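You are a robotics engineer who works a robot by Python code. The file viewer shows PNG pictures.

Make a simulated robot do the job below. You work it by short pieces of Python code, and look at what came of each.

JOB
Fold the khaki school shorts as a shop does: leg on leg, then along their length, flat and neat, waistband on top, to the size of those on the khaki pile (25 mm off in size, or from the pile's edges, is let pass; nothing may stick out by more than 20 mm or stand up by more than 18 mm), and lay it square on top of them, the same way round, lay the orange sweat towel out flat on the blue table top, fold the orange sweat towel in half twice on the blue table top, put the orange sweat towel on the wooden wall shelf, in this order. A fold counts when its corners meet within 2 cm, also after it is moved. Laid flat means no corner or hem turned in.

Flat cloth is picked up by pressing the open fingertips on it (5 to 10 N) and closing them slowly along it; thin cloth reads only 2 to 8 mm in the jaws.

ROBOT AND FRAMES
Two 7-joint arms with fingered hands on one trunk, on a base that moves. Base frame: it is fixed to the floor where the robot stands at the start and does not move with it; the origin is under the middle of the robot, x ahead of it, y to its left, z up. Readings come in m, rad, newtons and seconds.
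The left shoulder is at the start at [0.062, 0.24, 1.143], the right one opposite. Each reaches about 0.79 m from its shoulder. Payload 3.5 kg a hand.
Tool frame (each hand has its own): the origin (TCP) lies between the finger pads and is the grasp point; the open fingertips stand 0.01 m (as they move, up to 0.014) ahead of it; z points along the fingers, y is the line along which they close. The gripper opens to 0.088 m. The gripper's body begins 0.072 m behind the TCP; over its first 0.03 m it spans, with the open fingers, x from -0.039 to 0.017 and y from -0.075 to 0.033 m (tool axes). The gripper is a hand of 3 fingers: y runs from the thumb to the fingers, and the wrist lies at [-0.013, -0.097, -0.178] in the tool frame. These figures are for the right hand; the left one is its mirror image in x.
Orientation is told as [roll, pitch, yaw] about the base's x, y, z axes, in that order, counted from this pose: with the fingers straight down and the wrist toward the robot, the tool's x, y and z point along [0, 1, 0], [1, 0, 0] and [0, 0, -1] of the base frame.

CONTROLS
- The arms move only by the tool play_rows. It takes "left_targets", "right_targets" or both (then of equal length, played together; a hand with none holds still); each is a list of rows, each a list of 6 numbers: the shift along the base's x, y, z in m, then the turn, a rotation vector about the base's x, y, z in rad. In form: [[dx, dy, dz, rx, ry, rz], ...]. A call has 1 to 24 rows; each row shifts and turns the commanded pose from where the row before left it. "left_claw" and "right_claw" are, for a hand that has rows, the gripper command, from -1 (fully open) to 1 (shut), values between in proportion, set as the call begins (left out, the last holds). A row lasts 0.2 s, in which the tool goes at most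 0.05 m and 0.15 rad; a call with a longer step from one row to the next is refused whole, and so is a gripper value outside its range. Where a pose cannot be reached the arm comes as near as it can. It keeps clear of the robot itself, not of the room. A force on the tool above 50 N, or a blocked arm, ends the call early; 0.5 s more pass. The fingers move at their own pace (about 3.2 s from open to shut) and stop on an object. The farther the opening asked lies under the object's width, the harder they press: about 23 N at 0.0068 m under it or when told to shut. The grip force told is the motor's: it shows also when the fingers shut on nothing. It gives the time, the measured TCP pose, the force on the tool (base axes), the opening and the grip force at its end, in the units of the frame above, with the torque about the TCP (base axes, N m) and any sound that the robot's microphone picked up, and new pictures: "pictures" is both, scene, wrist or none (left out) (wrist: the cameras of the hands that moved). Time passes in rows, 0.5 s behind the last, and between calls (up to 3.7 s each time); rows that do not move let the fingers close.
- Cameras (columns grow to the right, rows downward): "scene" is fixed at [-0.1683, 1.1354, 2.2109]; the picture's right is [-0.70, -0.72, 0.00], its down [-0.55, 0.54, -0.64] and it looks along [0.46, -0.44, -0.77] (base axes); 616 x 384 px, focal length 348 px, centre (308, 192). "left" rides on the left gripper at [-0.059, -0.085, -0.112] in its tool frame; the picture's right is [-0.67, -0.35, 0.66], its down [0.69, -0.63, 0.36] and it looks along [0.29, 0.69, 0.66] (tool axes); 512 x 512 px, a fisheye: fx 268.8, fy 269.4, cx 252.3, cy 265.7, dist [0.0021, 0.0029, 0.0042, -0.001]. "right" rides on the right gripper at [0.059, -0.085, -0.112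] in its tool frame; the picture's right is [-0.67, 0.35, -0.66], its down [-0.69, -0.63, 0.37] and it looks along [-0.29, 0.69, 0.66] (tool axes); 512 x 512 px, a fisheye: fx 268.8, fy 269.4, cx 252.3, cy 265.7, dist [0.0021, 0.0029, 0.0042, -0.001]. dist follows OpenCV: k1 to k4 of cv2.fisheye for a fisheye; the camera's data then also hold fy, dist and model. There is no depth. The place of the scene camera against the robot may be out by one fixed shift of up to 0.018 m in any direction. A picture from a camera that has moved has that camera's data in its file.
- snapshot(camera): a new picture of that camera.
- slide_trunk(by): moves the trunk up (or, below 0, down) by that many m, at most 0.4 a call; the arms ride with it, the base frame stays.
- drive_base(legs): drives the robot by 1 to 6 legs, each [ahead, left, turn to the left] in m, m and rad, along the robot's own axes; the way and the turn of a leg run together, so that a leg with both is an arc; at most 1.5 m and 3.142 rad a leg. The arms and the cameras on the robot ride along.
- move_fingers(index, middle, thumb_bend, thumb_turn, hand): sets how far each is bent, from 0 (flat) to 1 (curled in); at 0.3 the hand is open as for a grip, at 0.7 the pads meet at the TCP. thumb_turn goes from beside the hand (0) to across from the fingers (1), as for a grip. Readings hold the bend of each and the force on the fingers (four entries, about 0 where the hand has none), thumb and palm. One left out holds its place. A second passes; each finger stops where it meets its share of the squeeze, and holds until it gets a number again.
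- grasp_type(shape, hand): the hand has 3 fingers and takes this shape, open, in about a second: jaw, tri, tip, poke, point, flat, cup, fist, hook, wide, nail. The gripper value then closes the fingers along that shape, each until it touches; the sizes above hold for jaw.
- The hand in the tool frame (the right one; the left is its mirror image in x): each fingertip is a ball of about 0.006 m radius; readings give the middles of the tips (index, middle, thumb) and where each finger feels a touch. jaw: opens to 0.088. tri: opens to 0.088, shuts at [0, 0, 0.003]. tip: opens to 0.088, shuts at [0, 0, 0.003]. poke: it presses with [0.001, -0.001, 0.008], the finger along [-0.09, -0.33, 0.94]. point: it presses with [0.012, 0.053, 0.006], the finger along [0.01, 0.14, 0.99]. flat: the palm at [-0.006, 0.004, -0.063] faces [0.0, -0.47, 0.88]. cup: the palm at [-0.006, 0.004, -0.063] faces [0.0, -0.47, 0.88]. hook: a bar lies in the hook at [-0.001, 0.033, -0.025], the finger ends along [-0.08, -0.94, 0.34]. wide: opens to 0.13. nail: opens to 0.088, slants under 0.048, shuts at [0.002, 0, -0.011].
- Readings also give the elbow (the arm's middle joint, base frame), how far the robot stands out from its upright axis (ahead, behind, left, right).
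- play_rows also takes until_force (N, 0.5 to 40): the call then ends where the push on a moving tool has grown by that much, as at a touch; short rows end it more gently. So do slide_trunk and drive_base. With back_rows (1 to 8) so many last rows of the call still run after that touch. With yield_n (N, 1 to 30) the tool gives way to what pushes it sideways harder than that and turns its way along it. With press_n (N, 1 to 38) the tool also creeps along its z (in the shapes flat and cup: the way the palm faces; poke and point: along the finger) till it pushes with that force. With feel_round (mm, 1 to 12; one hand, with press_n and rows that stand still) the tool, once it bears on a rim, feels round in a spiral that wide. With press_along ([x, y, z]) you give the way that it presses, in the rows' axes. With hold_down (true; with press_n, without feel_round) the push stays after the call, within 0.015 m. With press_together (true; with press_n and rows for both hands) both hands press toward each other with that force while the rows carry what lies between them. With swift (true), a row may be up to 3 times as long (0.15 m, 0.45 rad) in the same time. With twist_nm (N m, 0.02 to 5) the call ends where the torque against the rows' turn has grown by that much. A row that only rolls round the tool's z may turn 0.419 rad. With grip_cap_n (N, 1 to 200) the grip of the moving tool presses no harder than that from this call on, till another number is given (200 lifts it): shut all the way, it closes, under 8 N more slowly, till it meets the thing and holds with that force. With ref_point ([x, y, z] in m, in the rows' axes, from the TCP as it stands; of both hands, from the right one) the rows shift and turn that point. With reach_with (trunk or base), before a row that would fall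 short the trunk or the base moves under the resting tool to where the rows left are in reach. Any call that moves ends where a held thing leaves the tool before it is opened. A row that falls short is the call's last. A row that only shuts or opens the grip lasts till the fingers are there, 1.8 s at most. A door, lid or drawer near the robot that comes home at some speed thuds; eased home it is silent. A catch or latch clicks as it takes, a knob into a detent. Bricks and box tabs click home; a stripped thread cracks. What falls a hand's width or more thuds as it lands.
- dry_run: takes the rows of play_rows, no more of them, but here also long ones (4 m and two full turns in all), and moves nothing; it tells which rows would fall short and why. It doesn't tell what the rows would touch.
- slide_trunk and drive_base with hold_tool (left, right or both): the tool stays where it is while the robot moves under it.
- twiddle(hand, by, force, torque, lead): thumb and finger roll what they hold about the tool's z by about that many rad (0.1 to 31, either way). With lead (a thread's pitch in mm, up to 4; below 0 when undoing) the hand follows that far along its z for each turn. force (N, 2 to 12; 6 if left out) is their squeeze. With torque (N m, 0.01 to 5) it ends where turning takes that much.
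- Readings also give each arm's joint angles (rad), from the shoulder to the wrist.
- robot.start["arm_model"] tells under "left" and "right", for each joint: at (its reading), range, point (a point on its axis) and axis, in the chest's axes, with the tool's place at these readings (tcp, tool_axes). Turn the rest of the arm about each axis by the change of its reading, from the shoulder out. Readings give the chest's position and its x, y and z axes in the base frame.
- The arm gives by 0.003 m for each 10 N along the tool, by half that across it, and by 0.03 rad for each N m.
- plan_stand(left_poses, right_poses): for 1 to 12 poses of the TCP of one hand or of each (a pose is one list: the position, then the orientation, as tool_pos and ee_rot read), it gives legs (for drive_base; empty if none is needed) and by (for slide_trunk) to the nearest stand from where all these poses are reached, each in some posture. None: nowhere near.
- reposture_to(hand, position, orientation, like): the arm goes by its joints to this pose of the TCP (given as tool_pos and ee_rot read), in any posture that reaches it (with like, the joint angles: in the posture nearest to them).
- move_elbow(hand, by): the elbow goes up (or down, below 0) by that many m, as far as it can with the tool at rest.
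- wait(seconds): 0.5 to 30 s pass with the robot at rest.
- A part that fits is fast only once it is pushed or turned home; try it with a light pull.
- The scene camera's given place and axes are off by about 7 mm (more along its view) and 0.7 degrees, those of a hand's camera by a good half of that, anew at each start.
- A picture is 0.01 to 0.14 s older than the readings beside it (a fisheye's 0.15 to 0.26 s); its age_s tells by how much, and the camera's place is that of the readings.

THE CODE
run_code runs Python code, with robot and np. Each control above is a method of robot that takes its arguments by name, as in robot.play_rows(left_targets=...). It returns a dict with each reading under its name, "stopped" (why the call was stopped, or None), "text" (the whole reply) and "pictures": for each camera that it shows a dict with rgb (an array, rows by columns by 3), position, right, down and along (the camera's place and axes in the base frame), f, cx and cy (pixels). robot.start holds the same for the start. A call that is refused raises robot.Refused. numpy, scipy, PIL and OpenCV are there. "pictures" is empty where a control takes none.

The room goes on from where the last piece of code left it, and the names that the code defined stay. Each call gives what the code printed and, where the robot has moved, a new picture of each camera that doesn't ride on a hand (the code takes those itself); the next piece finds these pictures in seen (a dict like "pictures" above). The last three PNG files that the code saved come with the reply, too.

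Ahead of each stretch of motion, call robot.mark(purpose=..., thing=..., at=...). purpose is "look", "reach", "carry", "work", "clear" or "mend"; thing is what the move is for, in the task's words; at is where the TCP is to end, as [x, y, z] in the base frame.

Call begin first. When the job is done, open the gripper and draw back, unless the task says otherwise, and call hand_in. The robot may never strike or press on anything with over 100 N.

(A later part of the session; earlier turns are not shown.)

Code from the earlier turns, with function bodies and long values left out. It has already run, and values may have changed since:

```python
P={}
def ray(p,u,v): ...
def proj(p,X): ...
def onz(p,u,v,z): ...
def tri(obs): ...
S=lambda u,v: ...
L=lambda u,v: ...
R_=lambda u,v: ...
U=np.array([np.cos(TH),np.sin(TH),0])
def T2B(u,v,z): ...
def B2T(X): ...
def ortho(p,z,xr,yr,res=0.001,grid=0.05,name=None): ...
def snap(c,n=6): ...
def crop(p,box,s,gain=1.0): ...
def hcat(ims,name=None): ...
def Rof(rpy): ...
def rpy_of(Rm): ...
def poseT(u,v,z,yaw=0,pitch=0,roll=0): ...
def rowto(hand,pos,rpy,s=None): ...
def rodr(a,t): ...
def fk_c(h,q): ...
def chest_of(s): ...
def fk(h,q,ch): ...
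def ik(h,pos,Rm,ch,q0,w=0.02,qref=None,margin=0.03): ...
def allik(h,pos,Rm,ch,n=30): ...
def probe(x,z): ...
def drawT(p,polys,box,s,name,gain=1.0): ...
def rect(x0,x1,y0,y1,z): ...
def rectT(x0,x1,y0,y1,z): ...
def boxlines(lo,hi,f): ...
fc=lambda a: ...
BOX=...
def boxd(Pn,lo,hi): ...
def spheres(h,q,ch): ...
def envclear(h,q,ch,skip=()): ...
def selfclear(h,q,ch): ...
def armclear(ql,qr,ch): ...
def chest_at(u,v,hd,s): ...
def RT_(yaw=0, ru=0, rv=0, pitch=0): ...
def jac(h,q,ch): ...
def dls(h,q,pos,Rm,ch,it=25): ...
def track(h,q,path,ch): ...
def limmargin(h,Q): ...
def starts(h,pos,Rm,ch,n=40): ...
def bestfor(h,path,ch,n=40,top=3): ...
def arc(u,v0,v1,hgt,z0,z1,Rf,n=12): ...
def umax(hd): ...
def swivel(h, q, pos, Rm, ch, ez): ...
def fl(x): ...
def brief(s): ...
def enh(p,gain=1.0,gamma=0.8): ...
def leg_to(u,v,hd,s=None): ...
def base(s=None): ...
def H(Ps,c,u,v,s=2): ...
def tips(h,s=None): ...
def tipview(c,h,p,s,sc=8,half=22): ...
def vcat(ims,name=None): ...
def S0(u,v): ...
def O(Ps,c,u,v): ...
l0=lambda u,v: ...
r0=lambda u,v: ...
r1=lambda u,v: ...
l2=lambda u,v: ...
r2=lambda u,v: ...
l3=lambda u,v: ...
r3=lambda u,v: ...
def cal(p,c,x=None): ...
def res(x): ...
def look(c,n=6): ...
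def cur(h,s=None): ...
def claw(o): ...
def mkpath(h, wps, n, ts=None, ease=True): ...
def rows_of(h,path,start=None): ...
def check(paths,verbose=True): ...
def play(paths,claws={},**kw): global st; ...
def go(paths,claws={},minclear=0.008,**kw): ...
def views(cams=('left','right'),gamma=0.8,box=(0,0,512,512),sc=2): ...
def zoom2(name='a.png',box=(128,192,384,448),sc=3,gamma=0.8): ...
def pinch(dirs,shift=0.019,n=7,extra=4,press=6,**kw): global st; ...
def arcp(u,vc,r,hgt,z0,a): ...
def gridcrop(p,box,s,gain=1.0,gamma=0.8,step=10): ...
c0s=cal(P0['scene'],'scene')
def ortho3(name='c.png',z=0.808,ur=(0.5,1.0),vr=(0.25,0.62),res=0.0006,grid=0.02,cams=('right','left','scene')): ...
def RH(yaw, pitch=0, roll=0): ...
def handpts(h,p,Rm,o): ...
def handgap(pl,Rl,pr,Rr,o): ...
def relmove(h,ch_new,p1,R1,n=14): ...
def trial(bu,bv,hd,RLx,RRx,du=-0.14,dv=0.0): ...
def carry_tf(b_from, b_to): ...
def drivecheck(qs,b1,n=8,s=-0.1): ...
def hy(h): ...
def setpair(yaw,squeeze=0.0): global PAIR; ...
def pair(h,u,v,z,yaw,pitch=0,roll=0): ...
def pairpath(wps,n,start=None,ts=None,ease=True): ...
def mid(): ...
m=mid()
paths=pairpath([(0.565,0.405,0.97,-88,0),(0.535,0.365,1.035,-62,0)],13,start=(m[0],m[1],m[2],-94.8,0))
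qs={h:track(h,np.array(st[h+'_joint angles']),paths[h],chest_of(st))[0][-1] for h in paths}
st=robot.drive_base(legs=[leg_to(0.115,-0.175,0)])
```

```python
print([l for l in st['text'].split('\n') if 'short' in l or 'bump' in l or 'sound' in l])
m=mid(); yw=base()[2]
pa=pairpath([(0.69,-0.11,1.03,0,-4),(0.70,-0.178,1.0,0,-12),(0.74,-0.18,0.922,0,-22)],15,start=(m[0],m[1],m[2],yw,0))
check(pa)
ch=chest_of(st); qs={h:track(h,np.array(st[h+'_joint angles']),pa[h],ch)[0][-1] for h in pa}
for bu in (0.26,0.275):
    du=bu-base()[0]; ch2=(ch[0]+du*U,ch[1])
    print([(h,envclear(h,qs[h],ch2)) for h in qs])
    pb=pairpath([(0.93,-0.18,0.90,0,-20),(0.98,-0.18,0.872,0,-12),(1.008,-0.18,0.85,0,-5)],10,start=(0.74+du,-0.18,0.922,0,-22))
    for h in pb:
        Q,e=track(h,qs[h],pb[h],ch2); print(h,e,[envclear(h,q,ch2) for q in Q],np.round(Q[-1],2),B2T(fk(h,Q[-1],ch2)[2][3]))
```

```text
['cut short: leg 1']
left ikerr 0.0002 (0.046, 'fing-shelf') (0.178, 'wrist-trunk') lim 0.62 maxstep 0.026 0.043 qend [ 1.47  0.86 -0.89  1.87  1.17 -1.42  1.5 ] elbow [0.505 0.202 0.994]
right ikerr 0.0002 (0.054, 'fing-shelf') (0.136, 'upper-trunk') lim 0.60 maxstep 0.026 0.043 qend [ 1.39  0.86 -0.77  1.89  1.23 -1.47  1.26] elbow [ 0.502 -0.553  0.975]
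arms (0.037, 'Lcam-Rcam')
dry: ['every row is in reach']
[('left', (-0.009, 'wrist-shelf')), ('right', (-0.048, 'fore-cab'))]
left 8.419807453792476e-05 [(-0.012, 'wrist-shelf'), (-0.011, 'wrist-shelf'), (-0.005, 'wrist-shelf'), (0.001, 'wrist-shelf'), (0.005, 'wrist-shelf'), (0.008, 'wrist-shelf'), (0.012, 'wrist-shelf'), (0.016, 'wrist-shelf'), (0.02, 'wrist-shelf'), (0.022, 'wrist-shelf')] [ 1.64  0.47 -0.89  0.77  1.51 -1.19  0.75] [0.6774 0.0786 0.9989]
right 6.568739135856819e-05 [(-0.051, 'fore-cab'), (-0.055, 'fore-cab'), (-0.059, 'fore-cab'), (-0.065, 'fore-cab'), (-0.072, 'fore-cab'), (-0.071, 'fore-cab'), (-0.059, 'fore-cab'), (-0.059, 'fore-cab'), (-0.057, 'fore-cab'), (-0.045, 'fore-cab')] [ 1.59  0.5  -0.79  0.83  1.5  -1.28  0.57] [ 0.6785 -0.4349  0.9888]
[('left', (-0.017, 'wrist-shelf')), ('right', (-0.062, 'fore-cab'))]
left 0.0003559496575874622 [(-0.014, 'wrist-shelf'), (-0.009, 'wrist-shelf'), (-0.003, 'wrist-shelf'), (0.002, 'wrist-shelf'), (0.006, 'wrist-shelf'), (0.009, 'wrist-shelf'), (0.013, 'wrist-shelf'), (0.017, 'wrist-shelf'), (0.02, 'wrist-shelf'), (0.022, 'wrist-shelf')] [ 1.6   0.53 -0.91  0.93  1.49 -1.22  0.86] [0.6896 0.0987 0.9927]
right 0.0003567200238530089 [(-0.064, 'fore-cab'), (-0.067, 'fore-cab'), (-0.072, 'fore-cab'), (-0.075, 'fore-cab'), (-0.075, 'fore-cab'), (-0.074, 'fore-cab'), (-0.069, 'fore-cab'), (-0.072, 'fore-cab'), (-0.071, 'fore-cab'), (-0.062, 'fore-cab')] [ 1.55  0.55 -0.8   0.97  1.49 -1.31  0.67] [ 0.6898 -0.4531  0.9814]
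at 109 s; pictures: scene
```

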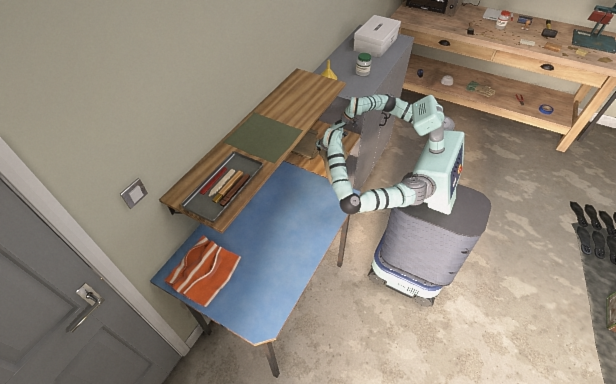

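```python
pa=pairpath([(0.69,-0.10,1.03,0,-4),(0.70,-0.165,1.005,0,-10),(0.745,-0.18,0.935,0,-20),(0.83,-0.18,0.888,0,-20)],20,start=(m[0],m[1],m[2],yw,0))
check(pa)
qs={h:track(h,np.array(st[h+'_joint angles']),pa[h],ch)[0][-1] for h in pa}
for ez in (0.93,0.90,0.88):
    q=swivel('right',qs['right'],*pa['right'][-1],ch,ez); print(ez,np.round(q,2),B2T(fk('right',q,ch)[2][3]))
    q2={'left':qs['left'],'right':q}
    du=0.262-base()[0]
    print([min(envclear(h,q2[h],(ch[0]+t*du*U,ch[1])) for t in np.linspace(0,1,8)) for h in q2])
    ch2=(ch[0]+du*U,ch[1])
    pb=pairpath([(1.008,-0.18,0.85,0,-6)],6,start=(0.83+du,-0.18,0.888,0,-20))
    for h in pb:
        Q,e=track(h,q2[h],pb[h],ch2); print('  ',h,e,min(envclear(h,q,ch2) for q in Q),np.round(Q[-1],2),B2T(fk(h,Q[-1],ch2)[2][3]))
```

```text
left ikerr 0.0003 (0.041, 'wrist-shelf') (0.177, 'upper-trunk') lim 0.64 maxstep 0.022 0.049 qend [ 1.5   0.7  -0.9   1.41  1.16 -1.17  1.15] elbow [0.522 0.156 0.981]
right ikerr 0.0003 (0.024, 'fore-cab') (0.136, 'upper-trunk') lim 0.62 maxstep 0.022 0.049 qend [ 1.43  0.71 -0.79  1.43  1.21 -1.24  0.91] elbow [ 0.52  -0.508  0.966]
arms (0.037, 'Lcam-Rcam')
dry: ['every row is in reach']
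0.93 [ 1.34  0.58 -0.56  1.43  1.13 -1.39  0.83] [ 0.5155 -0.486   0.93  ]
[(0.01, 'wrist-shelf'), (-0.06, 'fore-cab')]
   left 6.924670832680447e-05 (0.011, 'wrist-shelf') [ 1.62  0.49 -0.88  0.83  1.47 -1.19  0.78] [0.6783 0.0853 0.9947]
   right 0.0003878757993247988 (-0.057, 'fore-cab') [ 1.51  0.44 -0.56  0.87  1.33 -1.38  0.57] [ 0.6761 -0.4282  0.9656]
0.9 [ 1.27  0.44 -0.36  1.42  1.04 -1.52  0.74] [ 0.509  -0.4562  0.9001]
[(0.01, 'wrist-shelf'), (-0.037, 'fore-cab')]
   left 6.924670832680447e-05 (0.011, 'wrist-shelf') [ 1.62  0.49 -0.88  0.83  1.47 -1.19  0.78] [0.6783 0.0853 0.9947]
   right 0.0003533093780200845 (-0.041, 'fore-cab') [ 1.47  0.35 -0.34  0.87  1.18 -1.47  0.54] [ 0.6725 -0.4116  0.9503]
0.88 [ 1.23  0.29 -0.17  1.42  0.95 -1.62  0.64] [ 0.5017 -0.4233  0.88  ]
[(0.01, 'wrist-shelf'), (-0.01, 'fore-cab')]
   left 6.924670832680447e-05 (0.011, 'wrist-shelf') [ 1.62  0.49 -0.88  0.83  1.47 -1.19  0.78] [0.6783 0.0853 0.9947]
   right 0.00033303285659804063 (-0.01, 'fore-cab') [ 1.45  0.26 -0.15  0.87  1.04 -1.55  0.49] [ 0.6689 -0.394   0.9402]
at 109 s; pictures: scene
```

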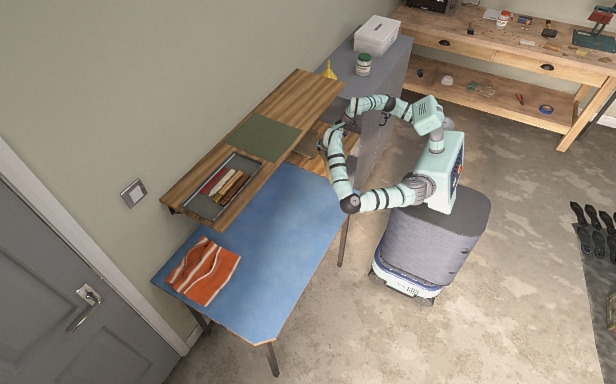

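```python
def simlay(bv,s,hd,bu,ez):
    b0=base(); c1=chest_at(b0[0],bv,hd,s); qs={}
    for h in ('left','right'):
        q=np.array(st[h+'_joint angles'])
        for t in np.linspace(0,1,6): q,e=dls(h,q,*cur(h),chest_at(b0[0],b0[1]+(bv-b0[1])*t,hd*t,-0.1+(s+0.1)*t))
        qs[h]=q
    pa=pairpath([(0.69,-0.10,1.03,0,-4),(0.70,-0.165,1.005,0,-10),(0.745,-0.18,0.935,0,-20),(0.83,-0.18,0.882,0,-20)],14,start=(m[0],m[1],m[2],yw,0))
    du=bu-b0[0]; c2=(c1[0]+du*U,c1[1]); pb=pairpath([(1.008,-0.18,0.85,0,-6)],5,start=(0.83+du,-0.18,0.882,0,-20))
    for h in qs:
        Q,e=track(h,qs[h],pa[h],c1); a=min(envclear(h,q,c1) for q in Q); sc=min(selfclear(h,q,c1) for q in Q); q=Q[-1]; z0=fk(h,q,c1)[2][3][2]
        if h=='right' and ez: q=swivel(h,q,*pa[h][-1],c1,z0-ez)
        b=min(envclear(h,q,(c1[0]+t*du*U,c1[1])) for t in np.linspace(0,1,8))
        Q,e2=track(h,q,pb[h],c2); print(bv,s,hd,bu,ez,h,'%.4f'%max(e,e2),a,sc,b,min(envclear(h,q,c2) for q in Q),np.round(Q[-1],2))
for args in [(-0.10,-0.14,0,0.255,0),(-0.10,-0.14,0,0.255,0.06),(-0.07,-0.15,0,0.255,0.04),(-0.05,-0.17,0,0.25,0.0),(-0.05,-0.17,0,0.25,0.04)]:
    simlay(*args)
```

```text
-0.1 -0.14 0 0.255 0 left 0.0001 (0.045, 'wrist-shelf') (0.094, 'wrist-trunk') (0.016, 'wrist-shelf') (0.016, 'wrist-shelf') [ 1.85  0.44 -0.93  0.87  1.47 -1.31  1.01]
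-0.1 -0.14 0 0.255 0 right 0.0000 (0.029, 'fore-cab') (0.094, 'wrist-trunk') (-0.061, 'fore-cab') (-0.06, 'fore-cab') [ 1.59  0.73 -0.59  1.13  1.57 -1.53  0.66]
-0.1 -0.14 0 0.255 0.06 left 0.0001 (0.045, 'wrist-shelf') (0.094, 'wrist-trunk') (0.016, 'wrist-shelf') (0.016, 'wrist-shelf') [ 1.85  0.44 -0.93  0.87  1.47 -1.31  1.01]
-0.1 -0.14 0 0.255 0.06 right 0.0000 (0.029, 'fore-cab') (0.094, 'wrist-trunk') (-0.028, 'fore-cab') (-0.024, 'fore-cab') [ 1.51  0.54 -0.22  1.13  1.36 -1.76  0.64]
-0.07 -0.15 0 0.255 0.04 left 0.0001 (0.045, 'wrist-shelf') (0.07, 'wrist-trunk') (0.016, 'wrist-shelf') (0.016, 'wrist-shelf') [ 1.94  0.39 -0.94  0.83  1.47 -1.33  1.05]
-0.07 -0.15 0 0.255 0.04 right 0.0000 (0.035, 'fore-cab') (0.077, 'wrist-trunk') (-0.04, 'fore-cab') (-0.036, 'fore-cab') [ 1.53  0.67 -0.3   1.18  1.49 -1.76  0.66]
-0.05 -0.17 0 0.25 0.0 left 0.0001 (0.045, 'wrist-shelf') (0.025, 'wrist-trunk') (0.016, 'wrist-shelf') (0.016, 'wrist-shelf') [ 2.06  0.38 -0.93  0.84  1.49 -1.4   1.12]
-0.05 -0.17 0 0.25 0.0 right 0.0000 (0.032, 'fore-cab') (0.048, 'cam-trunk') (-0.05, 'fore-cab') (-0.055, 'fore-cab') [ 1.66  0.87 -0.47  1.24  1.69 -1.71  0.71]
-0.05 -0.17 0 0.25 0.04 left 0.0001 (0.045, 'wrist-shelf') (0.025, 'wrist-trunk') (0.016, 'wrist-shelf') (0.016, 'wrist-shelf') [ 2.06  0.38 -0.93  0.84  1.49 -1.4   1.12]
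-0.05 -0.17 0 0.25 0.04 right 0.0000 (0.032, 'fore-cab') (0.048, 'cam-trunk') (-0.032, 'fore-cab') (-0.031, 'upper-board') [ 1.61  0.74 -0.24  1.23  1.57 -1.88  0.72]
at 109 s; pictures: none, as the robot has not moved
```

```python
def swivel_path(h,q,pos,Rm,ch,steps=14,d=0.1):
    q=np.array(q,float); out=[q]; prev=None
    for i in range(steps):
        p,R1,J=jac(h,q,ch); n=np.linalg.svd(J)[2][-1]
        if prev is None:
            if fk(h,q+1e-3*n,ch)[2][3][2]>fk(h,q,ch)[2][3][2]: n=-n
        elif n@prev<0: n=-n
        prev=n; q,e=dls(h,q+d*n,pos,Rm,ch); out.append(q)
    return out
pa=pairpath([(0.69,-0.10,1.03,0,-4),(0.70,-0.165,1.005,0,-10),(0.745,-0.18,0.935,0,-20),(0.83,-0.18,0.882,0,-20)],20,start=(m[0],m[1],m[2],yw,0))
Qr=track('right',np.array(st['right_joint angles']),pa['right'],ch)[0]
for dv in (0,):
  du=0.262-base()[0]; ch2=(ch[0]+du*U,ch[1])
  pb=pairpath([(1.008,-0.18,0.85,0,-6)],6,start=(0.83+du,-0.18,0.882,0,-20))
  for q in swivel_path('right',Qr[-1],*pa['right'][-1],ch,16)[6:]:
    Q,e=track('right',q,pb['right'],ch2)
    print(np.round(q,2),B2T(fk('right',q,ch)[2][3]),min(envclear('right',q,(ch[0]+t*du*U,ch[1])) for t in np.linspace(0,1,8)),selfclear('right',q,ch),min(envclear('right',x,ch2) for x in Q))
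```

```text
[ 1.27  0.46 -0.39  1.42  1.05 -1.49  0.75] [ 0.5085 -0.4618  0.9013] (-0.037, 'fore-cab') (0.159, 'upper-trunk') (-0.043, 'fore-cab')
[ 1.25  0.41 -0.33  1.42  1.02 -1.52  0.72] [ 0.5061 -0.4513  0.8931] (-0.034, 'fore-cab') (0.154, 'upper-trunk') (-0.036, 'fore-cab')
[ 1.23  0.36 -0.26  1.42  0.99 -1.56  0.68] [ 0.5036 -0.4401  0.8857] (-0.026, 'fore-cab') (0.147, 'upper-trunk') (-0.026, 'fore-cab')
[ 1.22  0.31 -0.2   1.42  0.95 -1.59  0.65] [ 0.5009 -0.4285  0.8793] (-0.015, 'fore-cab') (0.141, 'upper-trunk') (-0.014, 'fore-cab')
[ 1.22  0.26 -0.14  1.42  0.92 -1.62  0.61] [ 0.4982 -0.4163  0.8738] (-0.002, 'fore-cab') (0.134, 'upper-trunk') (-0.002, 'fore-cab')
[ 1.21  0.21 -0.08  1.42  0.88 -1.65  0.57] [ 0.4954 -0.4039  0.8694] (-0.001, 'fore-board') (0.127, 'upper-trunk') (0.003, 'fore-board')
[ 1.21  0.16 -0.02  1.42  0.84 -1.68  0.53] [ 0.4926 -0.3912  0.866 ] (-0.004, 'fore-board') (0.121, 'upper-trunk') (-0.0, 'fore-board')
[ 1.21  0.11  0.04  1.42  0.8  -1.7   0.49] [ 0.4898 -0.3785  0.8637] (-0.005, 'fore-board') (0.114, 'upper-trunk') (-0.002, 'fore-board')
[ 1.21  0.06  0.1   1.42  0.76 -1.71  0.45] [ 0.487  -0.3658  0.8624] (-0.005, 'fore-board') (0.108, 'upper-trunk') (-0.002, 'fore-board')
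[ 1.22  0.01  0.16  1.42  0.71 -1.73  0.4 ] [ 0.4842 -0.3533  0.8622] (-0.004, 'fore-board') (0.101, 'upper-trunk') (-0.001, 'fore-board')
[ 1.23 -0.03  0.22  1.42  0.67 -1.74  0.36] [ 0.4815 -0.3409  0.8628] (-0.002, 'fore-board') (0.096, 'upper-trunk') (0.001, 'fore-board')
at 109 s; pictures: none, as the robot has not moved
```

```python
for ue,pe,ze in ((0.865,-12,0.866),(0.88,-14,0.866)):
  pa=pairpath([(0.69,-0.10,1.03,0,-4),(0.70,-0.165,1.005,0,-10),(0.745,-0.18,0.935,0,-20),(0.81,-0.18,0.888,0,-19),(ue,-0.18,ze,0,pe)],22,start=(m[0],m[1],m[2],yw,0))
  check(pa)
  Qr=track('right',np.array(st['right_joint angles']),pa['right'],ch)[0]; Ql=track('left',np.array(st['left_joint angles']),pa['left'],ch)[0]
  du=1.0-ue; ch2=(ch[0]+du*U,ch[1]); print('base to',base()[0]+du)
  pb=pairpath([(1.008,-0.18,0.85,0,-8)],4,start=(ue+du,-0.18,ze,0,pe))
  print('L',min(envclear('left',Ql[-1],(ch[0]+t*du*U,ch[1])) for t in np.linspace(0,1,8)),track('left',Ql[-1],pb['left'],ch2)[0][-1])
  for q in swivel_path('right',Qr[-1],*pa['right'][-1],ch,20)[6::2]:
    Q,e=track('right',q,pb['right'],ch2)
    print(np.round(q,2),B2T(fk('right',q,ch)[2][3]),min(envclear('right',q,(ch[0]+t*du*U,ch[1])) for t in np.linspace(0,1,8)),selfclear('right',q,ch),min(envclear('right',x,ch2) for x in Q))
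```

```text
left ikerr 0.0003 (0.019, 'wrist-shelf') (0.161, 'upper-trunk') lim 0.64 maxstep 0.026 0.054 qend [ 1.58  0.56 -0.9   1.03  1.36 -1.14  0.89] elbow [0.535 0.111 0.99 ]
right ikerr 0.0004 (0.015, 'fore-cab') (0.136, 'upper-trunk') lim 0.62 maxstep 0.026 0.054 qend [ 1.53  0.58 -0.79  1.06  1.37 -1.23  0.68] elbow [ 0.535 -0.464  0.979]
arms (0.037, 'Lcam-Rcam')
dry: ['every row is in reach']
base to 0.25780000000000003
L (0.017, 'wrist-shelf') [ 1.6119  0.4909 -0.8833  0.8472  1.4333 -1.1515  0.7807]
[ 1.41  0.39 -0.36  1.06  1.13 -1.46  0.59] [ 0.5272 -0.4283  0.9344] (-0.029, 'fore-cab') (0.151, 'upper-trunk') (-0.027, 'fore-cab')
[ 1.39  0.31 -0.22  1.05  1.04 -1.52  0.55] [ 0.5239 -0.4121  0.9239] (-0.009, 'fore-cab') (0.142, 'upper-trunk') (-0.008, 'fore-cab')
[ 1.38  0.23 -0.08  1.05  0.94 -1.57  0.5 ] [ 0.5203 -0.3945  0.9162] (0.012, 'fore-cab') (0.133, 'upper-trunk') (0.013, 'fore-cab')
[ 1.38  0.16  0.05  1.05  0.84 -1.62  0.44] [ 0.5167 -0.3763  0.9115] (0.015, 'wrist-shelf') (0.124, 'upper-trunk') (0.017, 'wrist-shelf')
[ 1.38  0.08  0.19  1.05  0.74 -1.65  0.37] [ 0.513  -0.3578  0.9097] (0.015, 'wrist-shelf') (0.115, 'upper-trunk') (0.017, 'wrist-shelf')
[ 1.4   0.01  0.33  1.05  0.63 -1.67  0.3 ] [ 0.5095 -0.3398  0.9108] (0.015, 'wrist-shelf') (0.107, 'upper-trunk') (0.017, 'wrist-shelf')
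[ 1.43 -0.06  0.46  1.06  0.53 -1.67  0.23] [ 0.5063 -0.3227  0.9144] (0.015, 'wrist-shelf') (0.099, 'upper-trunk') (0.017, 'wrist-shelf')
[ 1.46 -0.11  0.59  1.06  0.42 -1.67  0.16] [ 0.5032 -0.3067  0.9202] (0.015, 'wrist-shelf') (0.093, 'upper-trunk') (0.017, 'wrist-shelf')
left ikerr 0.0003 (0.021, 'wrist-shelf') (0.157, 'upper-trunk') lim 0.64 maxstep 0.027 0.055 qend [ 1.6   0.53 -0.89  0.94  1.33 -1.08  0.82] elbow [0.537 0.1   0.992]
right ikerr 0.0004 (0.015, 'fore-cab') (0.136, 'upper-trunk') lim 0.63 maxstep 0.027 0.055 qend [ 1.54  0.55 -0.79  0.99  1.35 -1.17  0.61] elbow [ 0.537 -0.455  0.98 ]
arms (0.037, 'Lcam-Rcam')
dry: ['every row is in reach']
base to 0.24280000000000002
L (0.02, 'wrist-shelf') [ 1.658   0.4221 -0.8608  0.6671  1.4595 -1.1169  0.6546]
[ 1.43  0.37 -0.35  0.98  1.09 -1.38  0.52] [ 0.5297 -0.4209  0.9401] (-0.017, 'fore-cab') (0.148, 'upper-trunk') (-0.015, 'fore-cab')
[ 1.41  0.3  -0.21  0.98  0.99 -1.44  0.47] [ 0.5266 -0.4059  0.9307] (0.001, 'fore-cab') (0.14, 'upper-trunk') (0.003, 'fore-cab')
[ 1.41  0.22 -0.07  0.98  0.89 -1.48  0.42] [ 0.5233 -0.3897  0.9239] (0.019, 'wrist-shelf') (0.132, 'upper-trunk') (0.019, 'wrist-brR')
[ 1.41  0.15  0.08  0.98  0.79 -1.52  0.36] [ 0.52   -0.3729  0.9199] (0.019, 'wrist-shelf') (0.124, 'upper-trunk') (0.019, 'wrist-brR')
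[ 1.42  0.08  0.21  0.98  0.69 -1.55  0.3 ] [ 0.5167 -0.3559  0.9185] (0.019, 'wrist-shelf') (0.115, 'upper-trunk') (0.019, 'wrist-brR')
[ 1.43  0.02  0.35  0.98  0.58 -1.57  0.23] [ 0.5135 -0.3393  0.9198] (0.019, 'wrist-shelf') (0.108, 'upper-trunk') (0.019, 'wrist-brR')
[ 1.46 -0.04  0.49  0.98  0.48 -1.57  0.16] [ 0.5106 -0.3235  0.9234] (0.019, 'wrist-shelf') (0.101, 'upper-trunk') (0.019, 'wrist-brR')
[ 1.5  -0.1   0.63  0.98  0.37 -1.57  0.09] [ 0.5079 -0.3087  0.9291] (0.019, 'wrist-shelf') (0.095, 'upper-trunk') (0.019, 'wrist-brR')
at 109 s; pictures: scene
```

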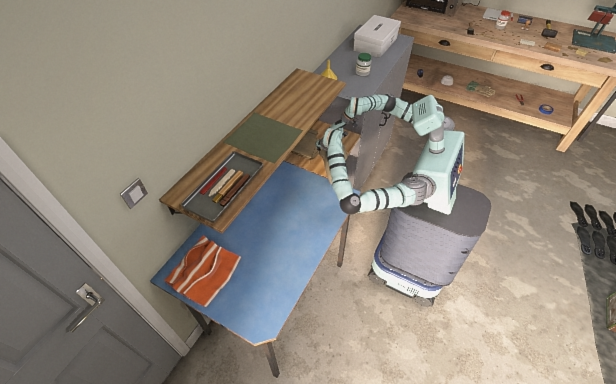

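```python
ue,pe,ze=0.868,-13,0.868
wp=[(0.69,-0.10,1.03,0,-4),(0.70,-0.165,1.005,0,-10),(0.745,-0.18,0.935,0,-20),(0.81,-0.18,0.89,0,-19),(ue,-0.18,ze,0,pe)]
pa=pairpath(wp,22,start=(m[0],m[1],m[2],yw,0))
du=1.0-ue
q0=np.array(st['right_joint angles'])
for q in swivel_path('right',q0,*cur('right'),ch,20)[::2]:
    Q,e=track('right',q,pa['right'],ch)
    print(np.round(q,2),round(fk('right',q,ch)[2][3][2]-st['right_elbow'][2],3),selfclear('right',q,ch),min(envclear('right',x,ch) for x in Q),min(selfclear('right',x,ch) for x in Q),B2T(fk('right',Q[-1],ch)[2][3]),min(envclear('right',Q[-1],(ch[0]+t*du*U,ch[1])) for t in np.linspace(0,1,8)))
```

```text
[ 1.97  0.5  -0.92  1.39  1.88 -1.83  1.55] -0.001 (0.133, 'upper-trunk') (0.015, 'fore-cab') (0.136, 'upper-trunk') [ 0.5351 -0.4641  0.9786] (-0.053, 'fore-cab')
[ 1.91  0.43 -0.8   1.38  1.83 -1.95  1.57] -0.023 (0.13, 'upper-trunk') (0.017, 'wrist-shelf') (0.134, 'upper-trunk') [ 0.5327 -0.4535  0.9609] (-0.051, 'fore-cab')
[ 1.85  0.36 -0.68  1.37  1.79 -2.07  1.6 ] -0.043 (0.127, 'upper-trunk') (0.017, 'wrist-shelf') (0.131, 'upper-trunk') [ 0.53   -0.4408  0.9458] (-0.043, 'fore-cab')
[ 1.8   0.29 -0.57  1.37  1.75 -2.2   1.63] -0.062 (0.123, 'upper-trunk') (0.017, 'wrist-shelf') (0.127, 'upper-trunk') [ 0.5271 -0.4272  0.9339] (-0.027, 'fore-cab')
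[ 1.76  0.21 -0.45  1.37  1.7  -2.32  1.65] -0.079 (0.119, 'upper-trunk') (0.017, 'wrist-shelf') (0.122, 'upper-trunk') [ 0.5244 -0.4139  0.9252] (-0.011, 'fore-cab')
[ 1.73  0.13 -0.34  1.37  1.66 -2.45  1.67] -0.094 (0.113, 'upper-trunk') (0.017, 'wrist-shelf') (0.116, 'upper-trunk') [ 0.5219 -0.4018  0.9193] (0.004, 'fore-cab')
[ 1.7   0.04 -0.22  1.36  1.61 -2.58  1.68] -0.106 (0.105, 'upper-trunk') (0.017, 'wrist-shelf') (0.108, 'upper-trunk') [ 0.5198 -0.3915  0.9155] (0.015, 'wrist-shelf')
[ 1.69 -0.06 -0.1   1.36  1.55 -2.69  1.68] -0.115 (0.097, 'upper-trunk') (0.017, 'wrist-shelf') (0.099, 'upper-trunk') [ 0.5188 -0.3863  0.914 ] (0.015, 'wrist-shelf')
[ 1.68 -0.15  0.02  1.36  1.47 -2.79  1.66] -0.121 (0.088, 'upper-trunk') (0.017, 'wrist-shelf') (0.089, 'upper-trunk') [ 0.5188 -0.3863  0.914 ] (0.015, 'wrist-shelf')
[ 1.69 -0.24  0.13  1.36  1.37 -2.84  1.61] -0.123 (0.079, 'upper-trunk') (0.017, 'wrist-shelf') (0.089, 'upper-trunk') [ 0.5188 -0.3863  0.914 ] (0.015, 'wrist-shelf')
[ 1.69 -0.24  0.13  1.36  1.36 -2.84  1.61] -0.123 (0.079, 'upper-trunk') (0.017, 'wrist-shelf') (0.088, 'upper-trunk') [ 0.5188 -0.3863  0.914 ] (0.015, 'wrist-shelf')
at 109 s; pictures: none, as the robot has not moved
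```

```python
st=robot.move_elbow(hand='right',by=-0.10); brief(st); print(B2T(st['right_elbow']))
m=mid(); pa=pairpath(wp,22,start=(m[0],m[1],m[2],yw,0))
if go(pa):
    print(B2T(st['right_elbow']),mid())
    print([min(envclear(h,np.array(st[h+'_joint angles']),(chest_of(st)[0]+t*du*U,chest_of(st)[1])) for t in np.linspace(0,1,8)) for h in ('left','right')])
    views(); crop(look('scene'),(250,90,400,240),7).save('c.png')
```

```text
t 110.6 stopped None
left T [0.6864 0.0311 1.0359] rot [-0.265, 0.096, 0.08] F [-0.4, -1.2, 1.9] open 0.0 grip 13.3 ff [0.0, 0.0, 0.1, 0.0, 0.1, 0.0] q [1.611, 1.297, -0.705, 1.761, 2.149, -1.744, 1.283] (0.049, 'fing-shelf')
right T [ 0.6797 -0.0713  1.033 ] rot [0.195, 0.099, 0.712] F [-1.8, 1.4, -1.5] open 0.0 grip 12.9 ff [0.0, 0.0, 0.1, 0.0, 0.1, 0.0] q [1.716, 0.096, -0.293, 1.375, 1.653, -2.506, 1.682] (0.057, 'fing-shelf')
[ 0.5289 -0.3187  1.005 ]
left ikerr 0.0003 (0.018, 'wrist-shelf') (0.161, 'upper-trunk') lim 0.64 maxstep 0.026 0.053 qend [ 1.58  0.57 -0.9   1.03  1.34 -1.13  0.89] elbow [0.536 0.111 0.99 ]
right ikerr 0.0002 (0.017, 'wrist-shelf') (0.113, 'upper-trunk') lim 0.25 maxstep 0.026 0.053 qend [ 1.38  0.25 -0.11  1.06  0.95 -1.55  0.5 ] elbow [ 0.522 -0.398  0.917]
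arms (0.037, 'Lcam-Rcam')
dry: ['every row is in reach']
t 116.1 stopped None
left T [ 0.8709 -0.1295  0.8701] rot [-0.209, -0.127, 0.068] F [1.3, -3.2, 1.0] open 0.0 grip 13.0 ff [0.0, 0.0, 0.0, 0.0, 0.0, 0.1] q [1.581, 0.569, -0.89, 1.047, 1.332, -1.138, 0.904] (0.016, 'wrist-shelf')
right T [ 0.8644 -0.2326  0.8673] rot [0.105, -0.119, 0.707] F [-2.6, 3.4, 0.4] open 0.0 grip 13.4 ff [0.0, 0.0, 0.0, 0.0, 0.0, 0.1] q [1.381, 0.312, -0.209, 1.079, 1.026, -1.522, 0.541] (0.014, 'wrist-shelf')
  >> left joints allow a turn about the tool's z of: [0.698, -1.047]
  >> right joints allow a turn about the tool's z of: [1.396, -0.698]
[ 0.5202 -0.4135  0.924 ] [ 0.8677 -0.1811  0.8687]
[(0.013, 'wrist-shelf'), (-0.011, 'fore-cab')]
at 116 s; pictures: scene, a.png, b.png, c.png
```

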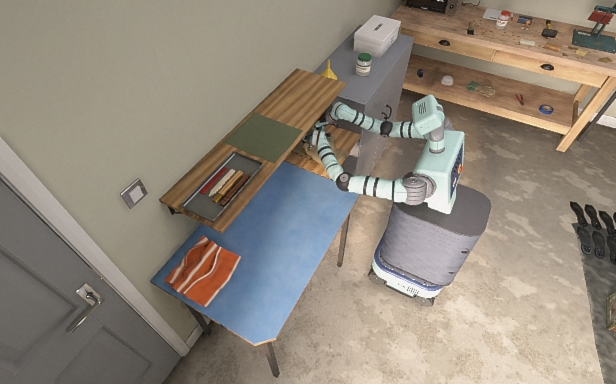

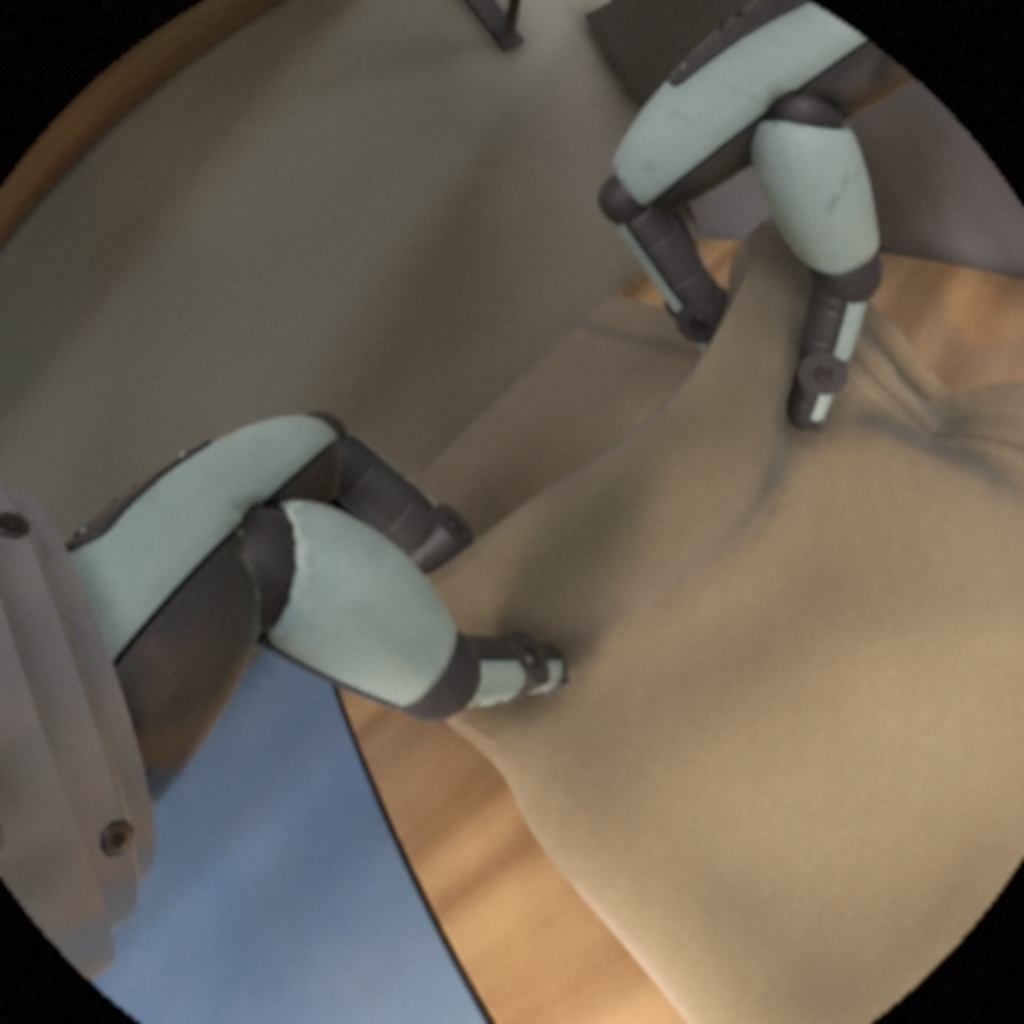

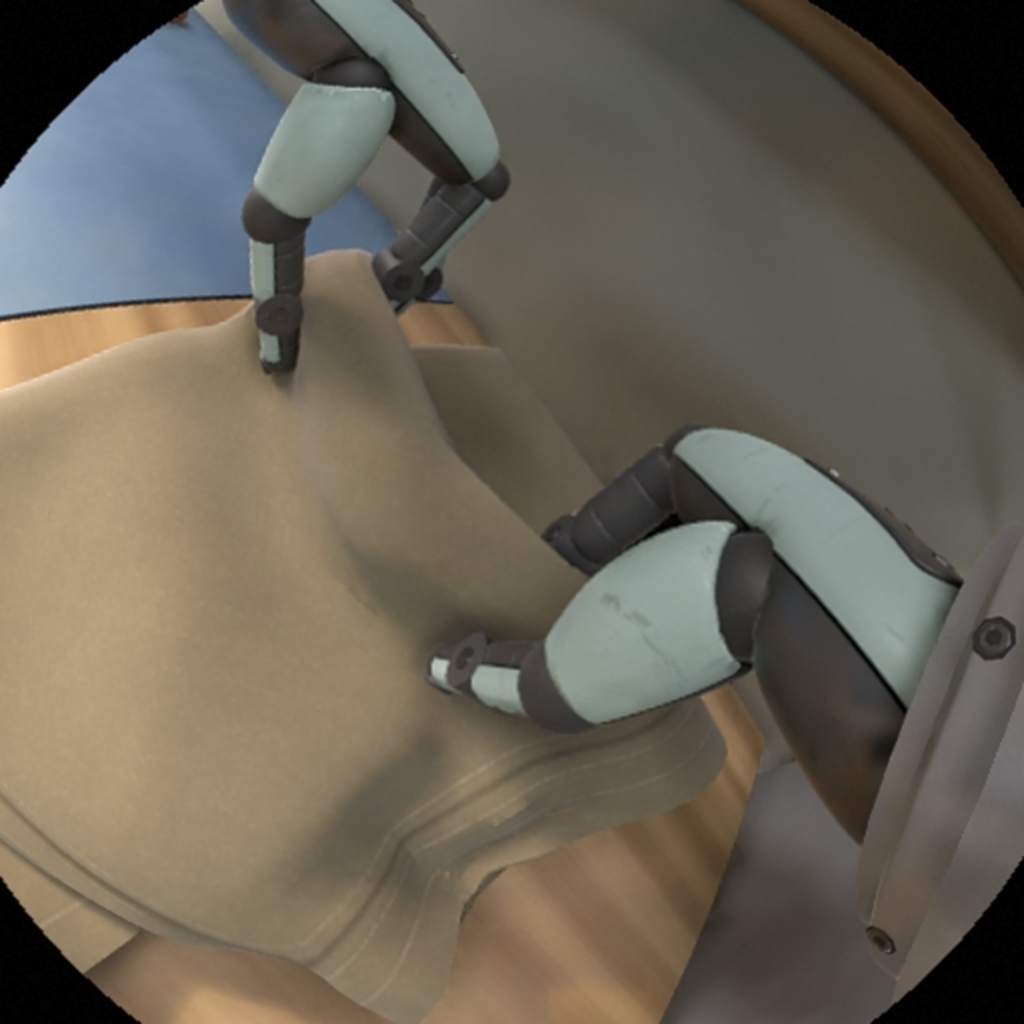

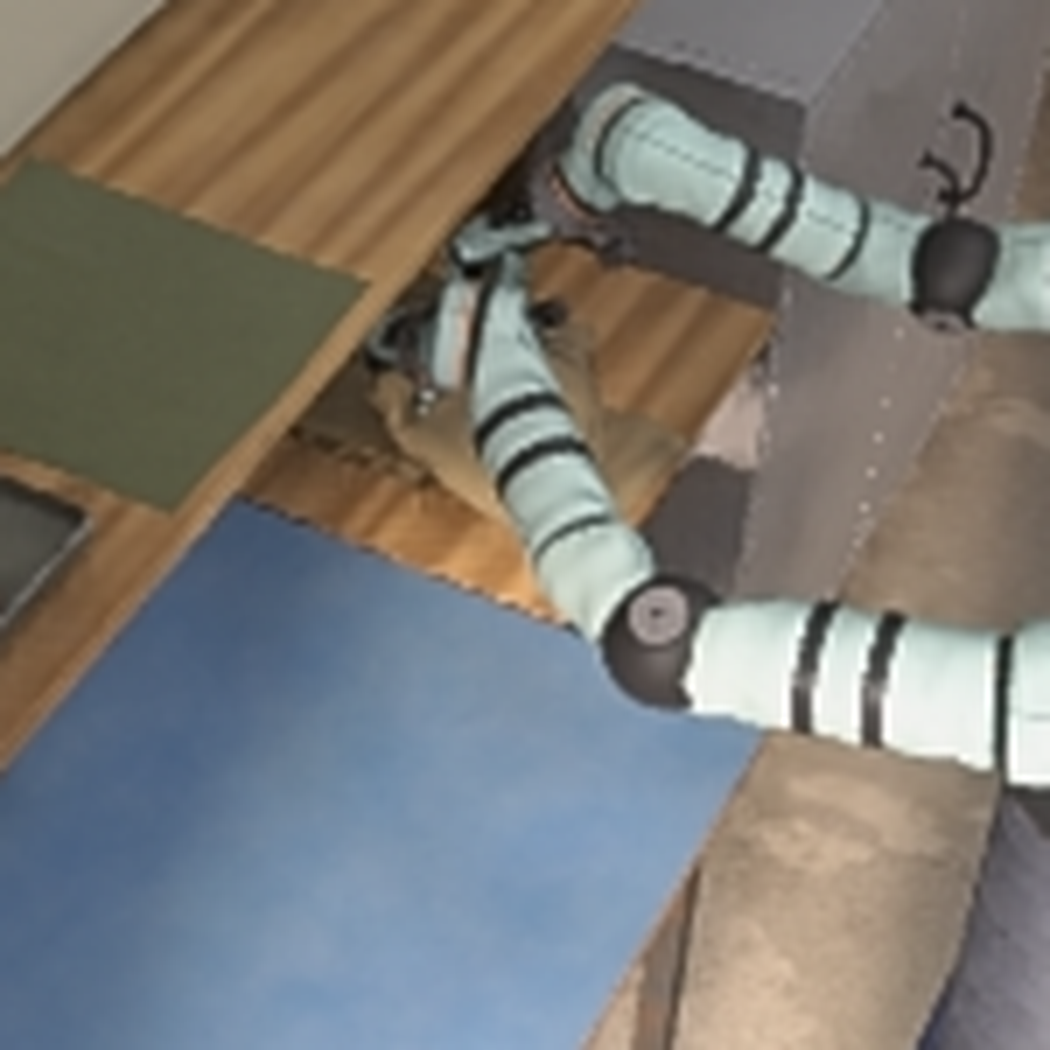

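```python
brief(st)
print(base(), du, mid())
print(BOX)
views()
```

```text
t 116.1 stopped None
left T [ 0.8709 -0.1295  0.8701] rot [-0.209, -0.127, 0.068] F [1.3, -3.2, 1.0] open 0.0 grip 13.0 ff [0.0, 0.0, 0.0, 0.0, 0.0, 0.1] q [1.581, 0.569, -0.89, 1.047, 1.332, -1.138, 0.904] (0.016, 'wrist-shelf')
right T [ 0.8644 -0.2326  0.8673] rot [0.105, -0.119, 0.707] F [-2.6, 3.4, 0.4] open 0.0 grip 13.4 ff [0.0, 0.0, 0.0, 0.0, 0.0, 0.1] q [1.381, 0.312, -0.209, 1.079, 1.026, -1.522, 0.541] (0.014, 'wrist-shelf')
  >> left joints allow a turn about the tool's z of: [0.698, -1.047]
  >> right joints allow a turn about the tool's z of: [1.396, -0.698]
(np.float64(0.1228), np.float64(-0.1729), np.float64(0.48)) 0.132 [ 0.8677 -0.1811  0.8687]
{'table': ([0.492, -0.02, 0.775], [1.1, 0.885, 0.8]), 'board': ([0.667, -0.44, 0.775], [1.1, -0.02, 0.8]), 'shelf': ([0.787, -0.412, 1.11], [1.1, 0.67, 1.135]), 'tray': ([0.84, 0.31, 1.14], [1.01, 0.66, 1.18]), 'wall': ([1.1, -3, 0], [1.5, 3, 3]), 'cab': ([0.685, -1.5, 0], [1.1, -0.462, 0.995]), 'brR': ([0.95, -0.4, 1.06], [1.1, -0.375, 1.11]), 'brL': ([0.95, 0.625, 1.06], [1.1, 0.65, 1.11]), 'brR2': ([1.02, -0.4, 1.0], [1.1, -0.375, 1.11]), 'brL2': ([1.02, 0.625, 1.0], [1.1, 0.65, 1.11]), 'pile': ([0.8, -0.32, 0.79], [1.06, -0.09, 0.826])}
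at 116 s; pictures: a.png, b.png
```

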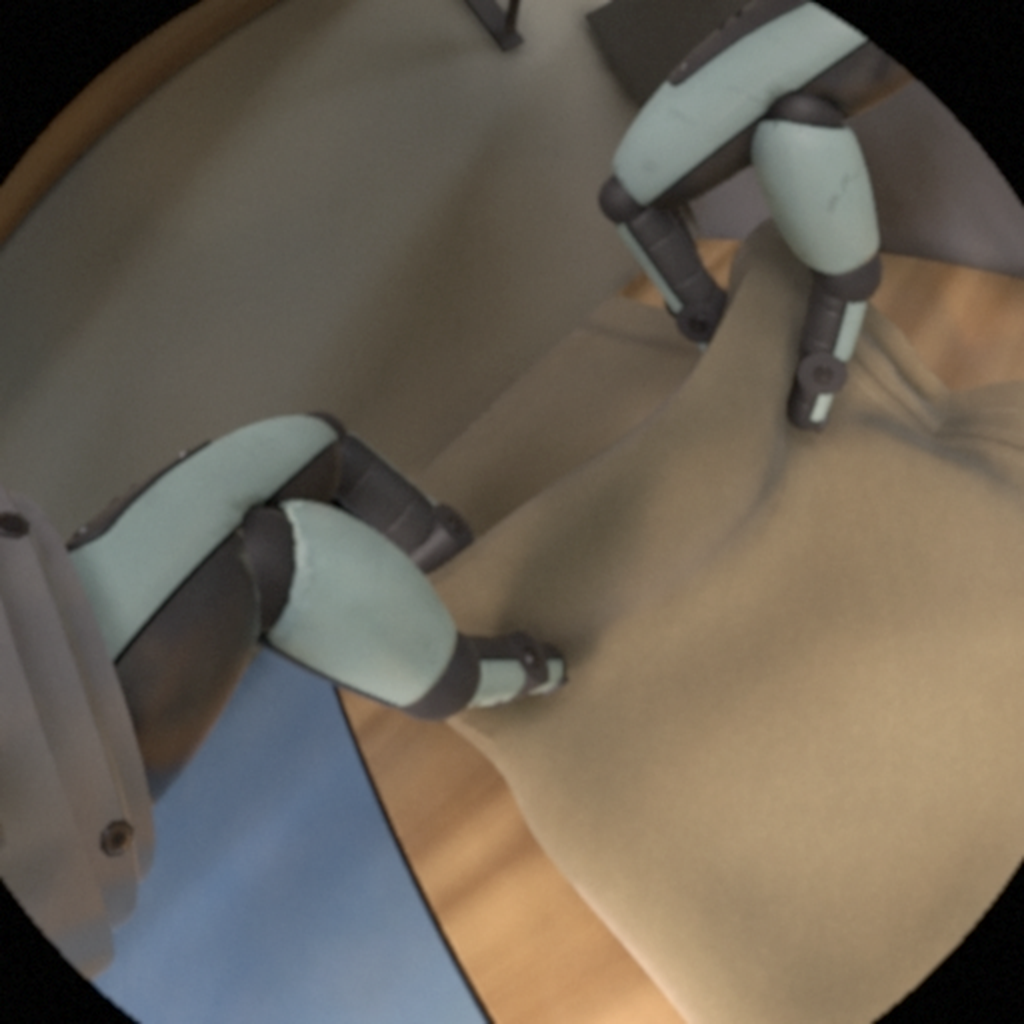

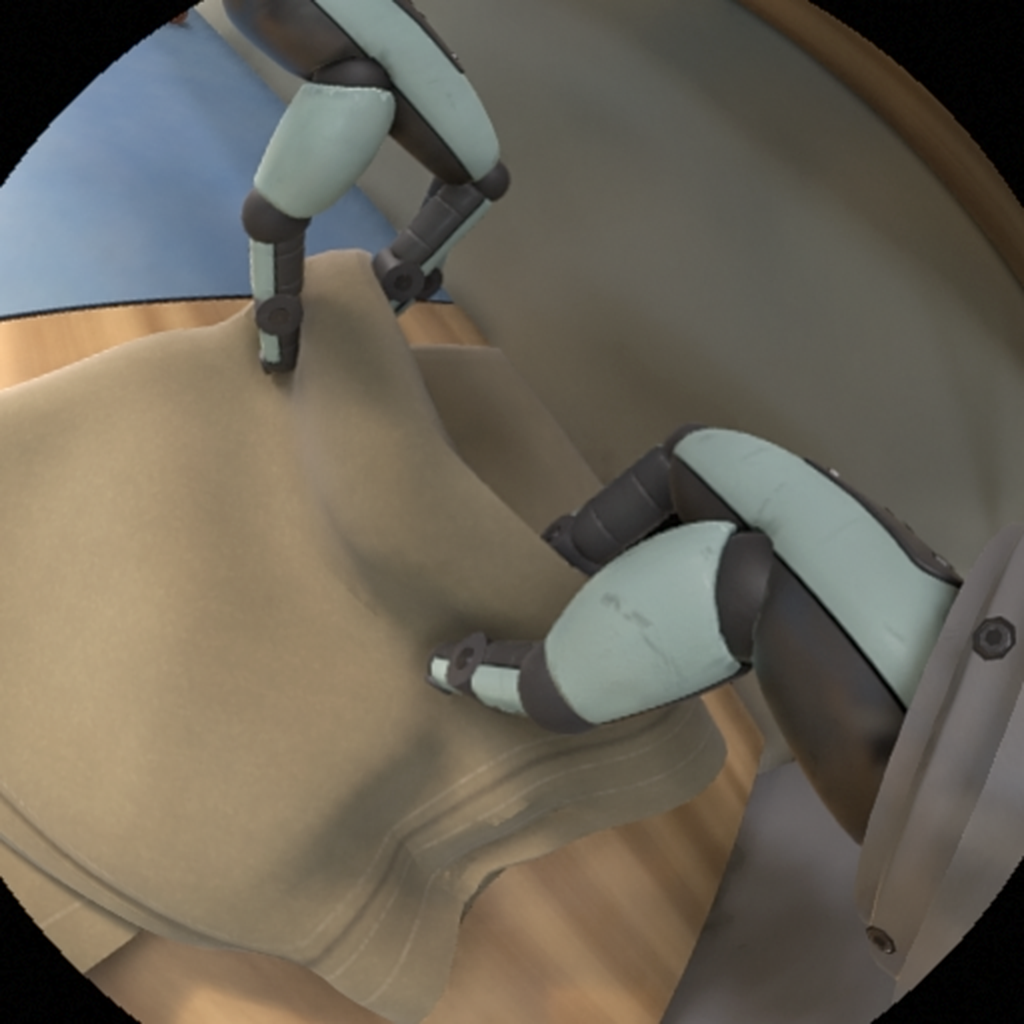

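```python
ch=chest_of(st); b0=base(); f=carry_tf(b0,(b0[0]+0.132,b0[1],b0[2])); c2=f(*ch)
qr=np.array(st['right_joint angles'])
for q in swivel_path('right',qr,*fk('right',qr,ch)[:2],ch,steps=8,d=0.06):
    print(np.round(q,2),np.round(B2T(fk('right',q,ch)[2][3]),3),envclear('right',q,c2),selfclear('right',q,ch),round(limmargin('right',q[None]),2))
```

```text
[ 1.38  0.31 -0.21  1.08  1.03 -1.52  0.54] [ 0.524 -0.415  0.922] (-0.011, 'fore-cab') (0.142, 'upper-trunk') 0.71
[ 1.38  0.29 -0.17  1.08  1.   -1.54  0.53] [ 0.523 -0.41   0.92 ] (-0.004, 'fore-cab') (0.14, 'upper-trunk') 0.69
[ 1.37  0.26 -0.13  1.08  0.97 -1.56  0.51] [ 0.522 -0.404  0.917] (0.002, 'fore-cab') (0.137, 'upper-trunk') 0.67
[ 1.37  0.24 -0.09  1.08  0.94 -1.57  0.49] [ 0.521 -0.399  0.915] (0.009, 'fore-cab') (0.134, 'upper-trunk') 0.64
[ 1.37  0.22 -0.04  1.08  0.91 -1.59  0.48] [ 0.52  -0.393  0.913] (0.011, 'wrist-shelf') (0.131, 'upper-trunk') 0.62
[ 1.37  0.19 -0.    1.08  0.88 -1.6   0.46] [ 0.519 -0.387  0.912] (0.011, 'wrist-shelf') (0.128, 'upper-trunk') 0.59
[ 1.37  0.17  0.04  1.08  0.85 -1.61  0.44] [ 0.517 -0.382  0.911] (0.011, 'wrist-shelf') (0.125, 'upper-trunk') 0.57
[ 1.37  0.15  0.08  1.08  0.82 -1.62  0.42] [ 0.516 -0.376  0.91 ] (0.011, 'wrist-shelf') (0.123, 'upper-trunk') 0.55
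[ 1.37  0.12  0.12  1.08  0.79 -1.63  0.4 ] [ 0.515 -0.37   0.909] (0.011, 'wrist-shelf') (0.12, 'upper-trunk') 0.52
at 116 s; pictures: none, as the robot has not moved
```

```python
robot.mark(purpose='carry',thing='khaki school shorts',at=fl(T2B(1.005,-0.18,0.85)))
st=robot.move_elbow(hand='right',by=-0.017); brief(st)
print(np.round(B2T(st['right_elbow']),3))
b0=base()
drivecheck({h:np.array(st[h+'_joint angles']) for h in('left','right')},(b0[0]+0.132,b0[1],b0[2]),n=5)
```

```text
t 117.0 stopped None
left T [ 0.8707 -0.1292  0.8702] rot [-0.209, -0.127, 0.068] F [1.4, -1.7, -0.4] open 0.0 grip 13.1 ff [0.0, 0.0, 0.0, 0.0, 0.1, 0.0] q [1.581, 0.569, -0.892, 1.049, 1.33, -1.138, 0.906] (0.017, 'wrist-shelf')
right T [ 0.864  -0.2324  0.8673] rot [0.106, -0.12, 0.707] F [-1.2, 2.3, 0.2] open 0.0 grip 13.2 ff [0.0, 0.1, 0.0, 0.0, 0.0, 0.0] q [1.375, 0.099, 0.161, 1.079, 0.764, -1.641, 0.38] (0.014, 'wrist-shelf')
[ 0.511 -0.363  0.91 ]
[ 0.123 -0.173  0.48 ] [((0.017, 'wrist-shelf'), array([ 0.869, -0.131,  0.873])), ((0.014, 'wrist-shelf'), array([ 0.862, -0.233,  0.87 ]))]
[ 0.156 -0.173  0.481] [((0.014, 'wrist-shelf'), array([ 0.902, -0.131,  0.873])), ((0.012, 'wrist-shelf'), array([ 0.895, -0.233,  0.87 ]))]
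[ 0.189 -0.173  0.482] [((0.014, 'wrist-shelf'), array([ 0.935, -0.131,  0.873])), ((0.012, 'wrist-shelf'), array([ 0.928, -0.233,  0.87 ]))]
[ 0.222 -0.173  0.483] [((0.014, 'wrist-shelf'), array([ 0.968, -0.131,  0.873])), ((0.012, 'wrist-shelf'), array([ 0.961, -0.233,  0.87 ]))]
[ 0.255 -0.173  0.484] [((0.014, 'wrist-shelf'), array([ 1.001, -0.131,  0.873])), ((0.012, 'wrist-shelf'), array([ 0.994, -0.233,  0.87 ]))]
at 117 s; pictures: scene
```

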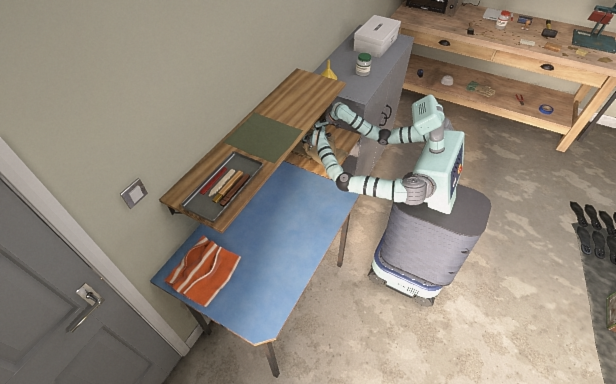

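```python
st=robot.drive_base(legs=[[0.125,0,0]]); brief(st); print(base(),mid())
views()
```

```text
t 119.2 stopped None
left T [ 0.9956 -0.13    0.8706] rot [-0.209, -0.129, 0.066] F [0.0, -2.3, 1.4] open 0.0 grip 12.9 ff [0.1, 0.1, 0.1, 0.0, 0.0, 0.1] q [1.581, 0.571, -0.892, 1.052, 1.33, -1.138, 0.906] (0.013, 'wrist-shelf')
right T [ 0.9889 -0.2331  0.8678] rot [0.103, -0.12, 0.703] F [-0.2, 2.9, 1.0] open 0.0 grip 13.0 ff [0.0, 0.0, 0.0, 0.0, 0.0, 0.0] q [1.375, 0.101, 0.157, 1.082, 0.764, -1.641, 0.384] (0.011, 'wrist-shelf')
(np.float64(0.2452), np.float64(-0.1771), np.float64(0.13)) [ 0.9923 -0.1815  0.8692]
at 119 s; pictures: scene, a.png, b.png
```

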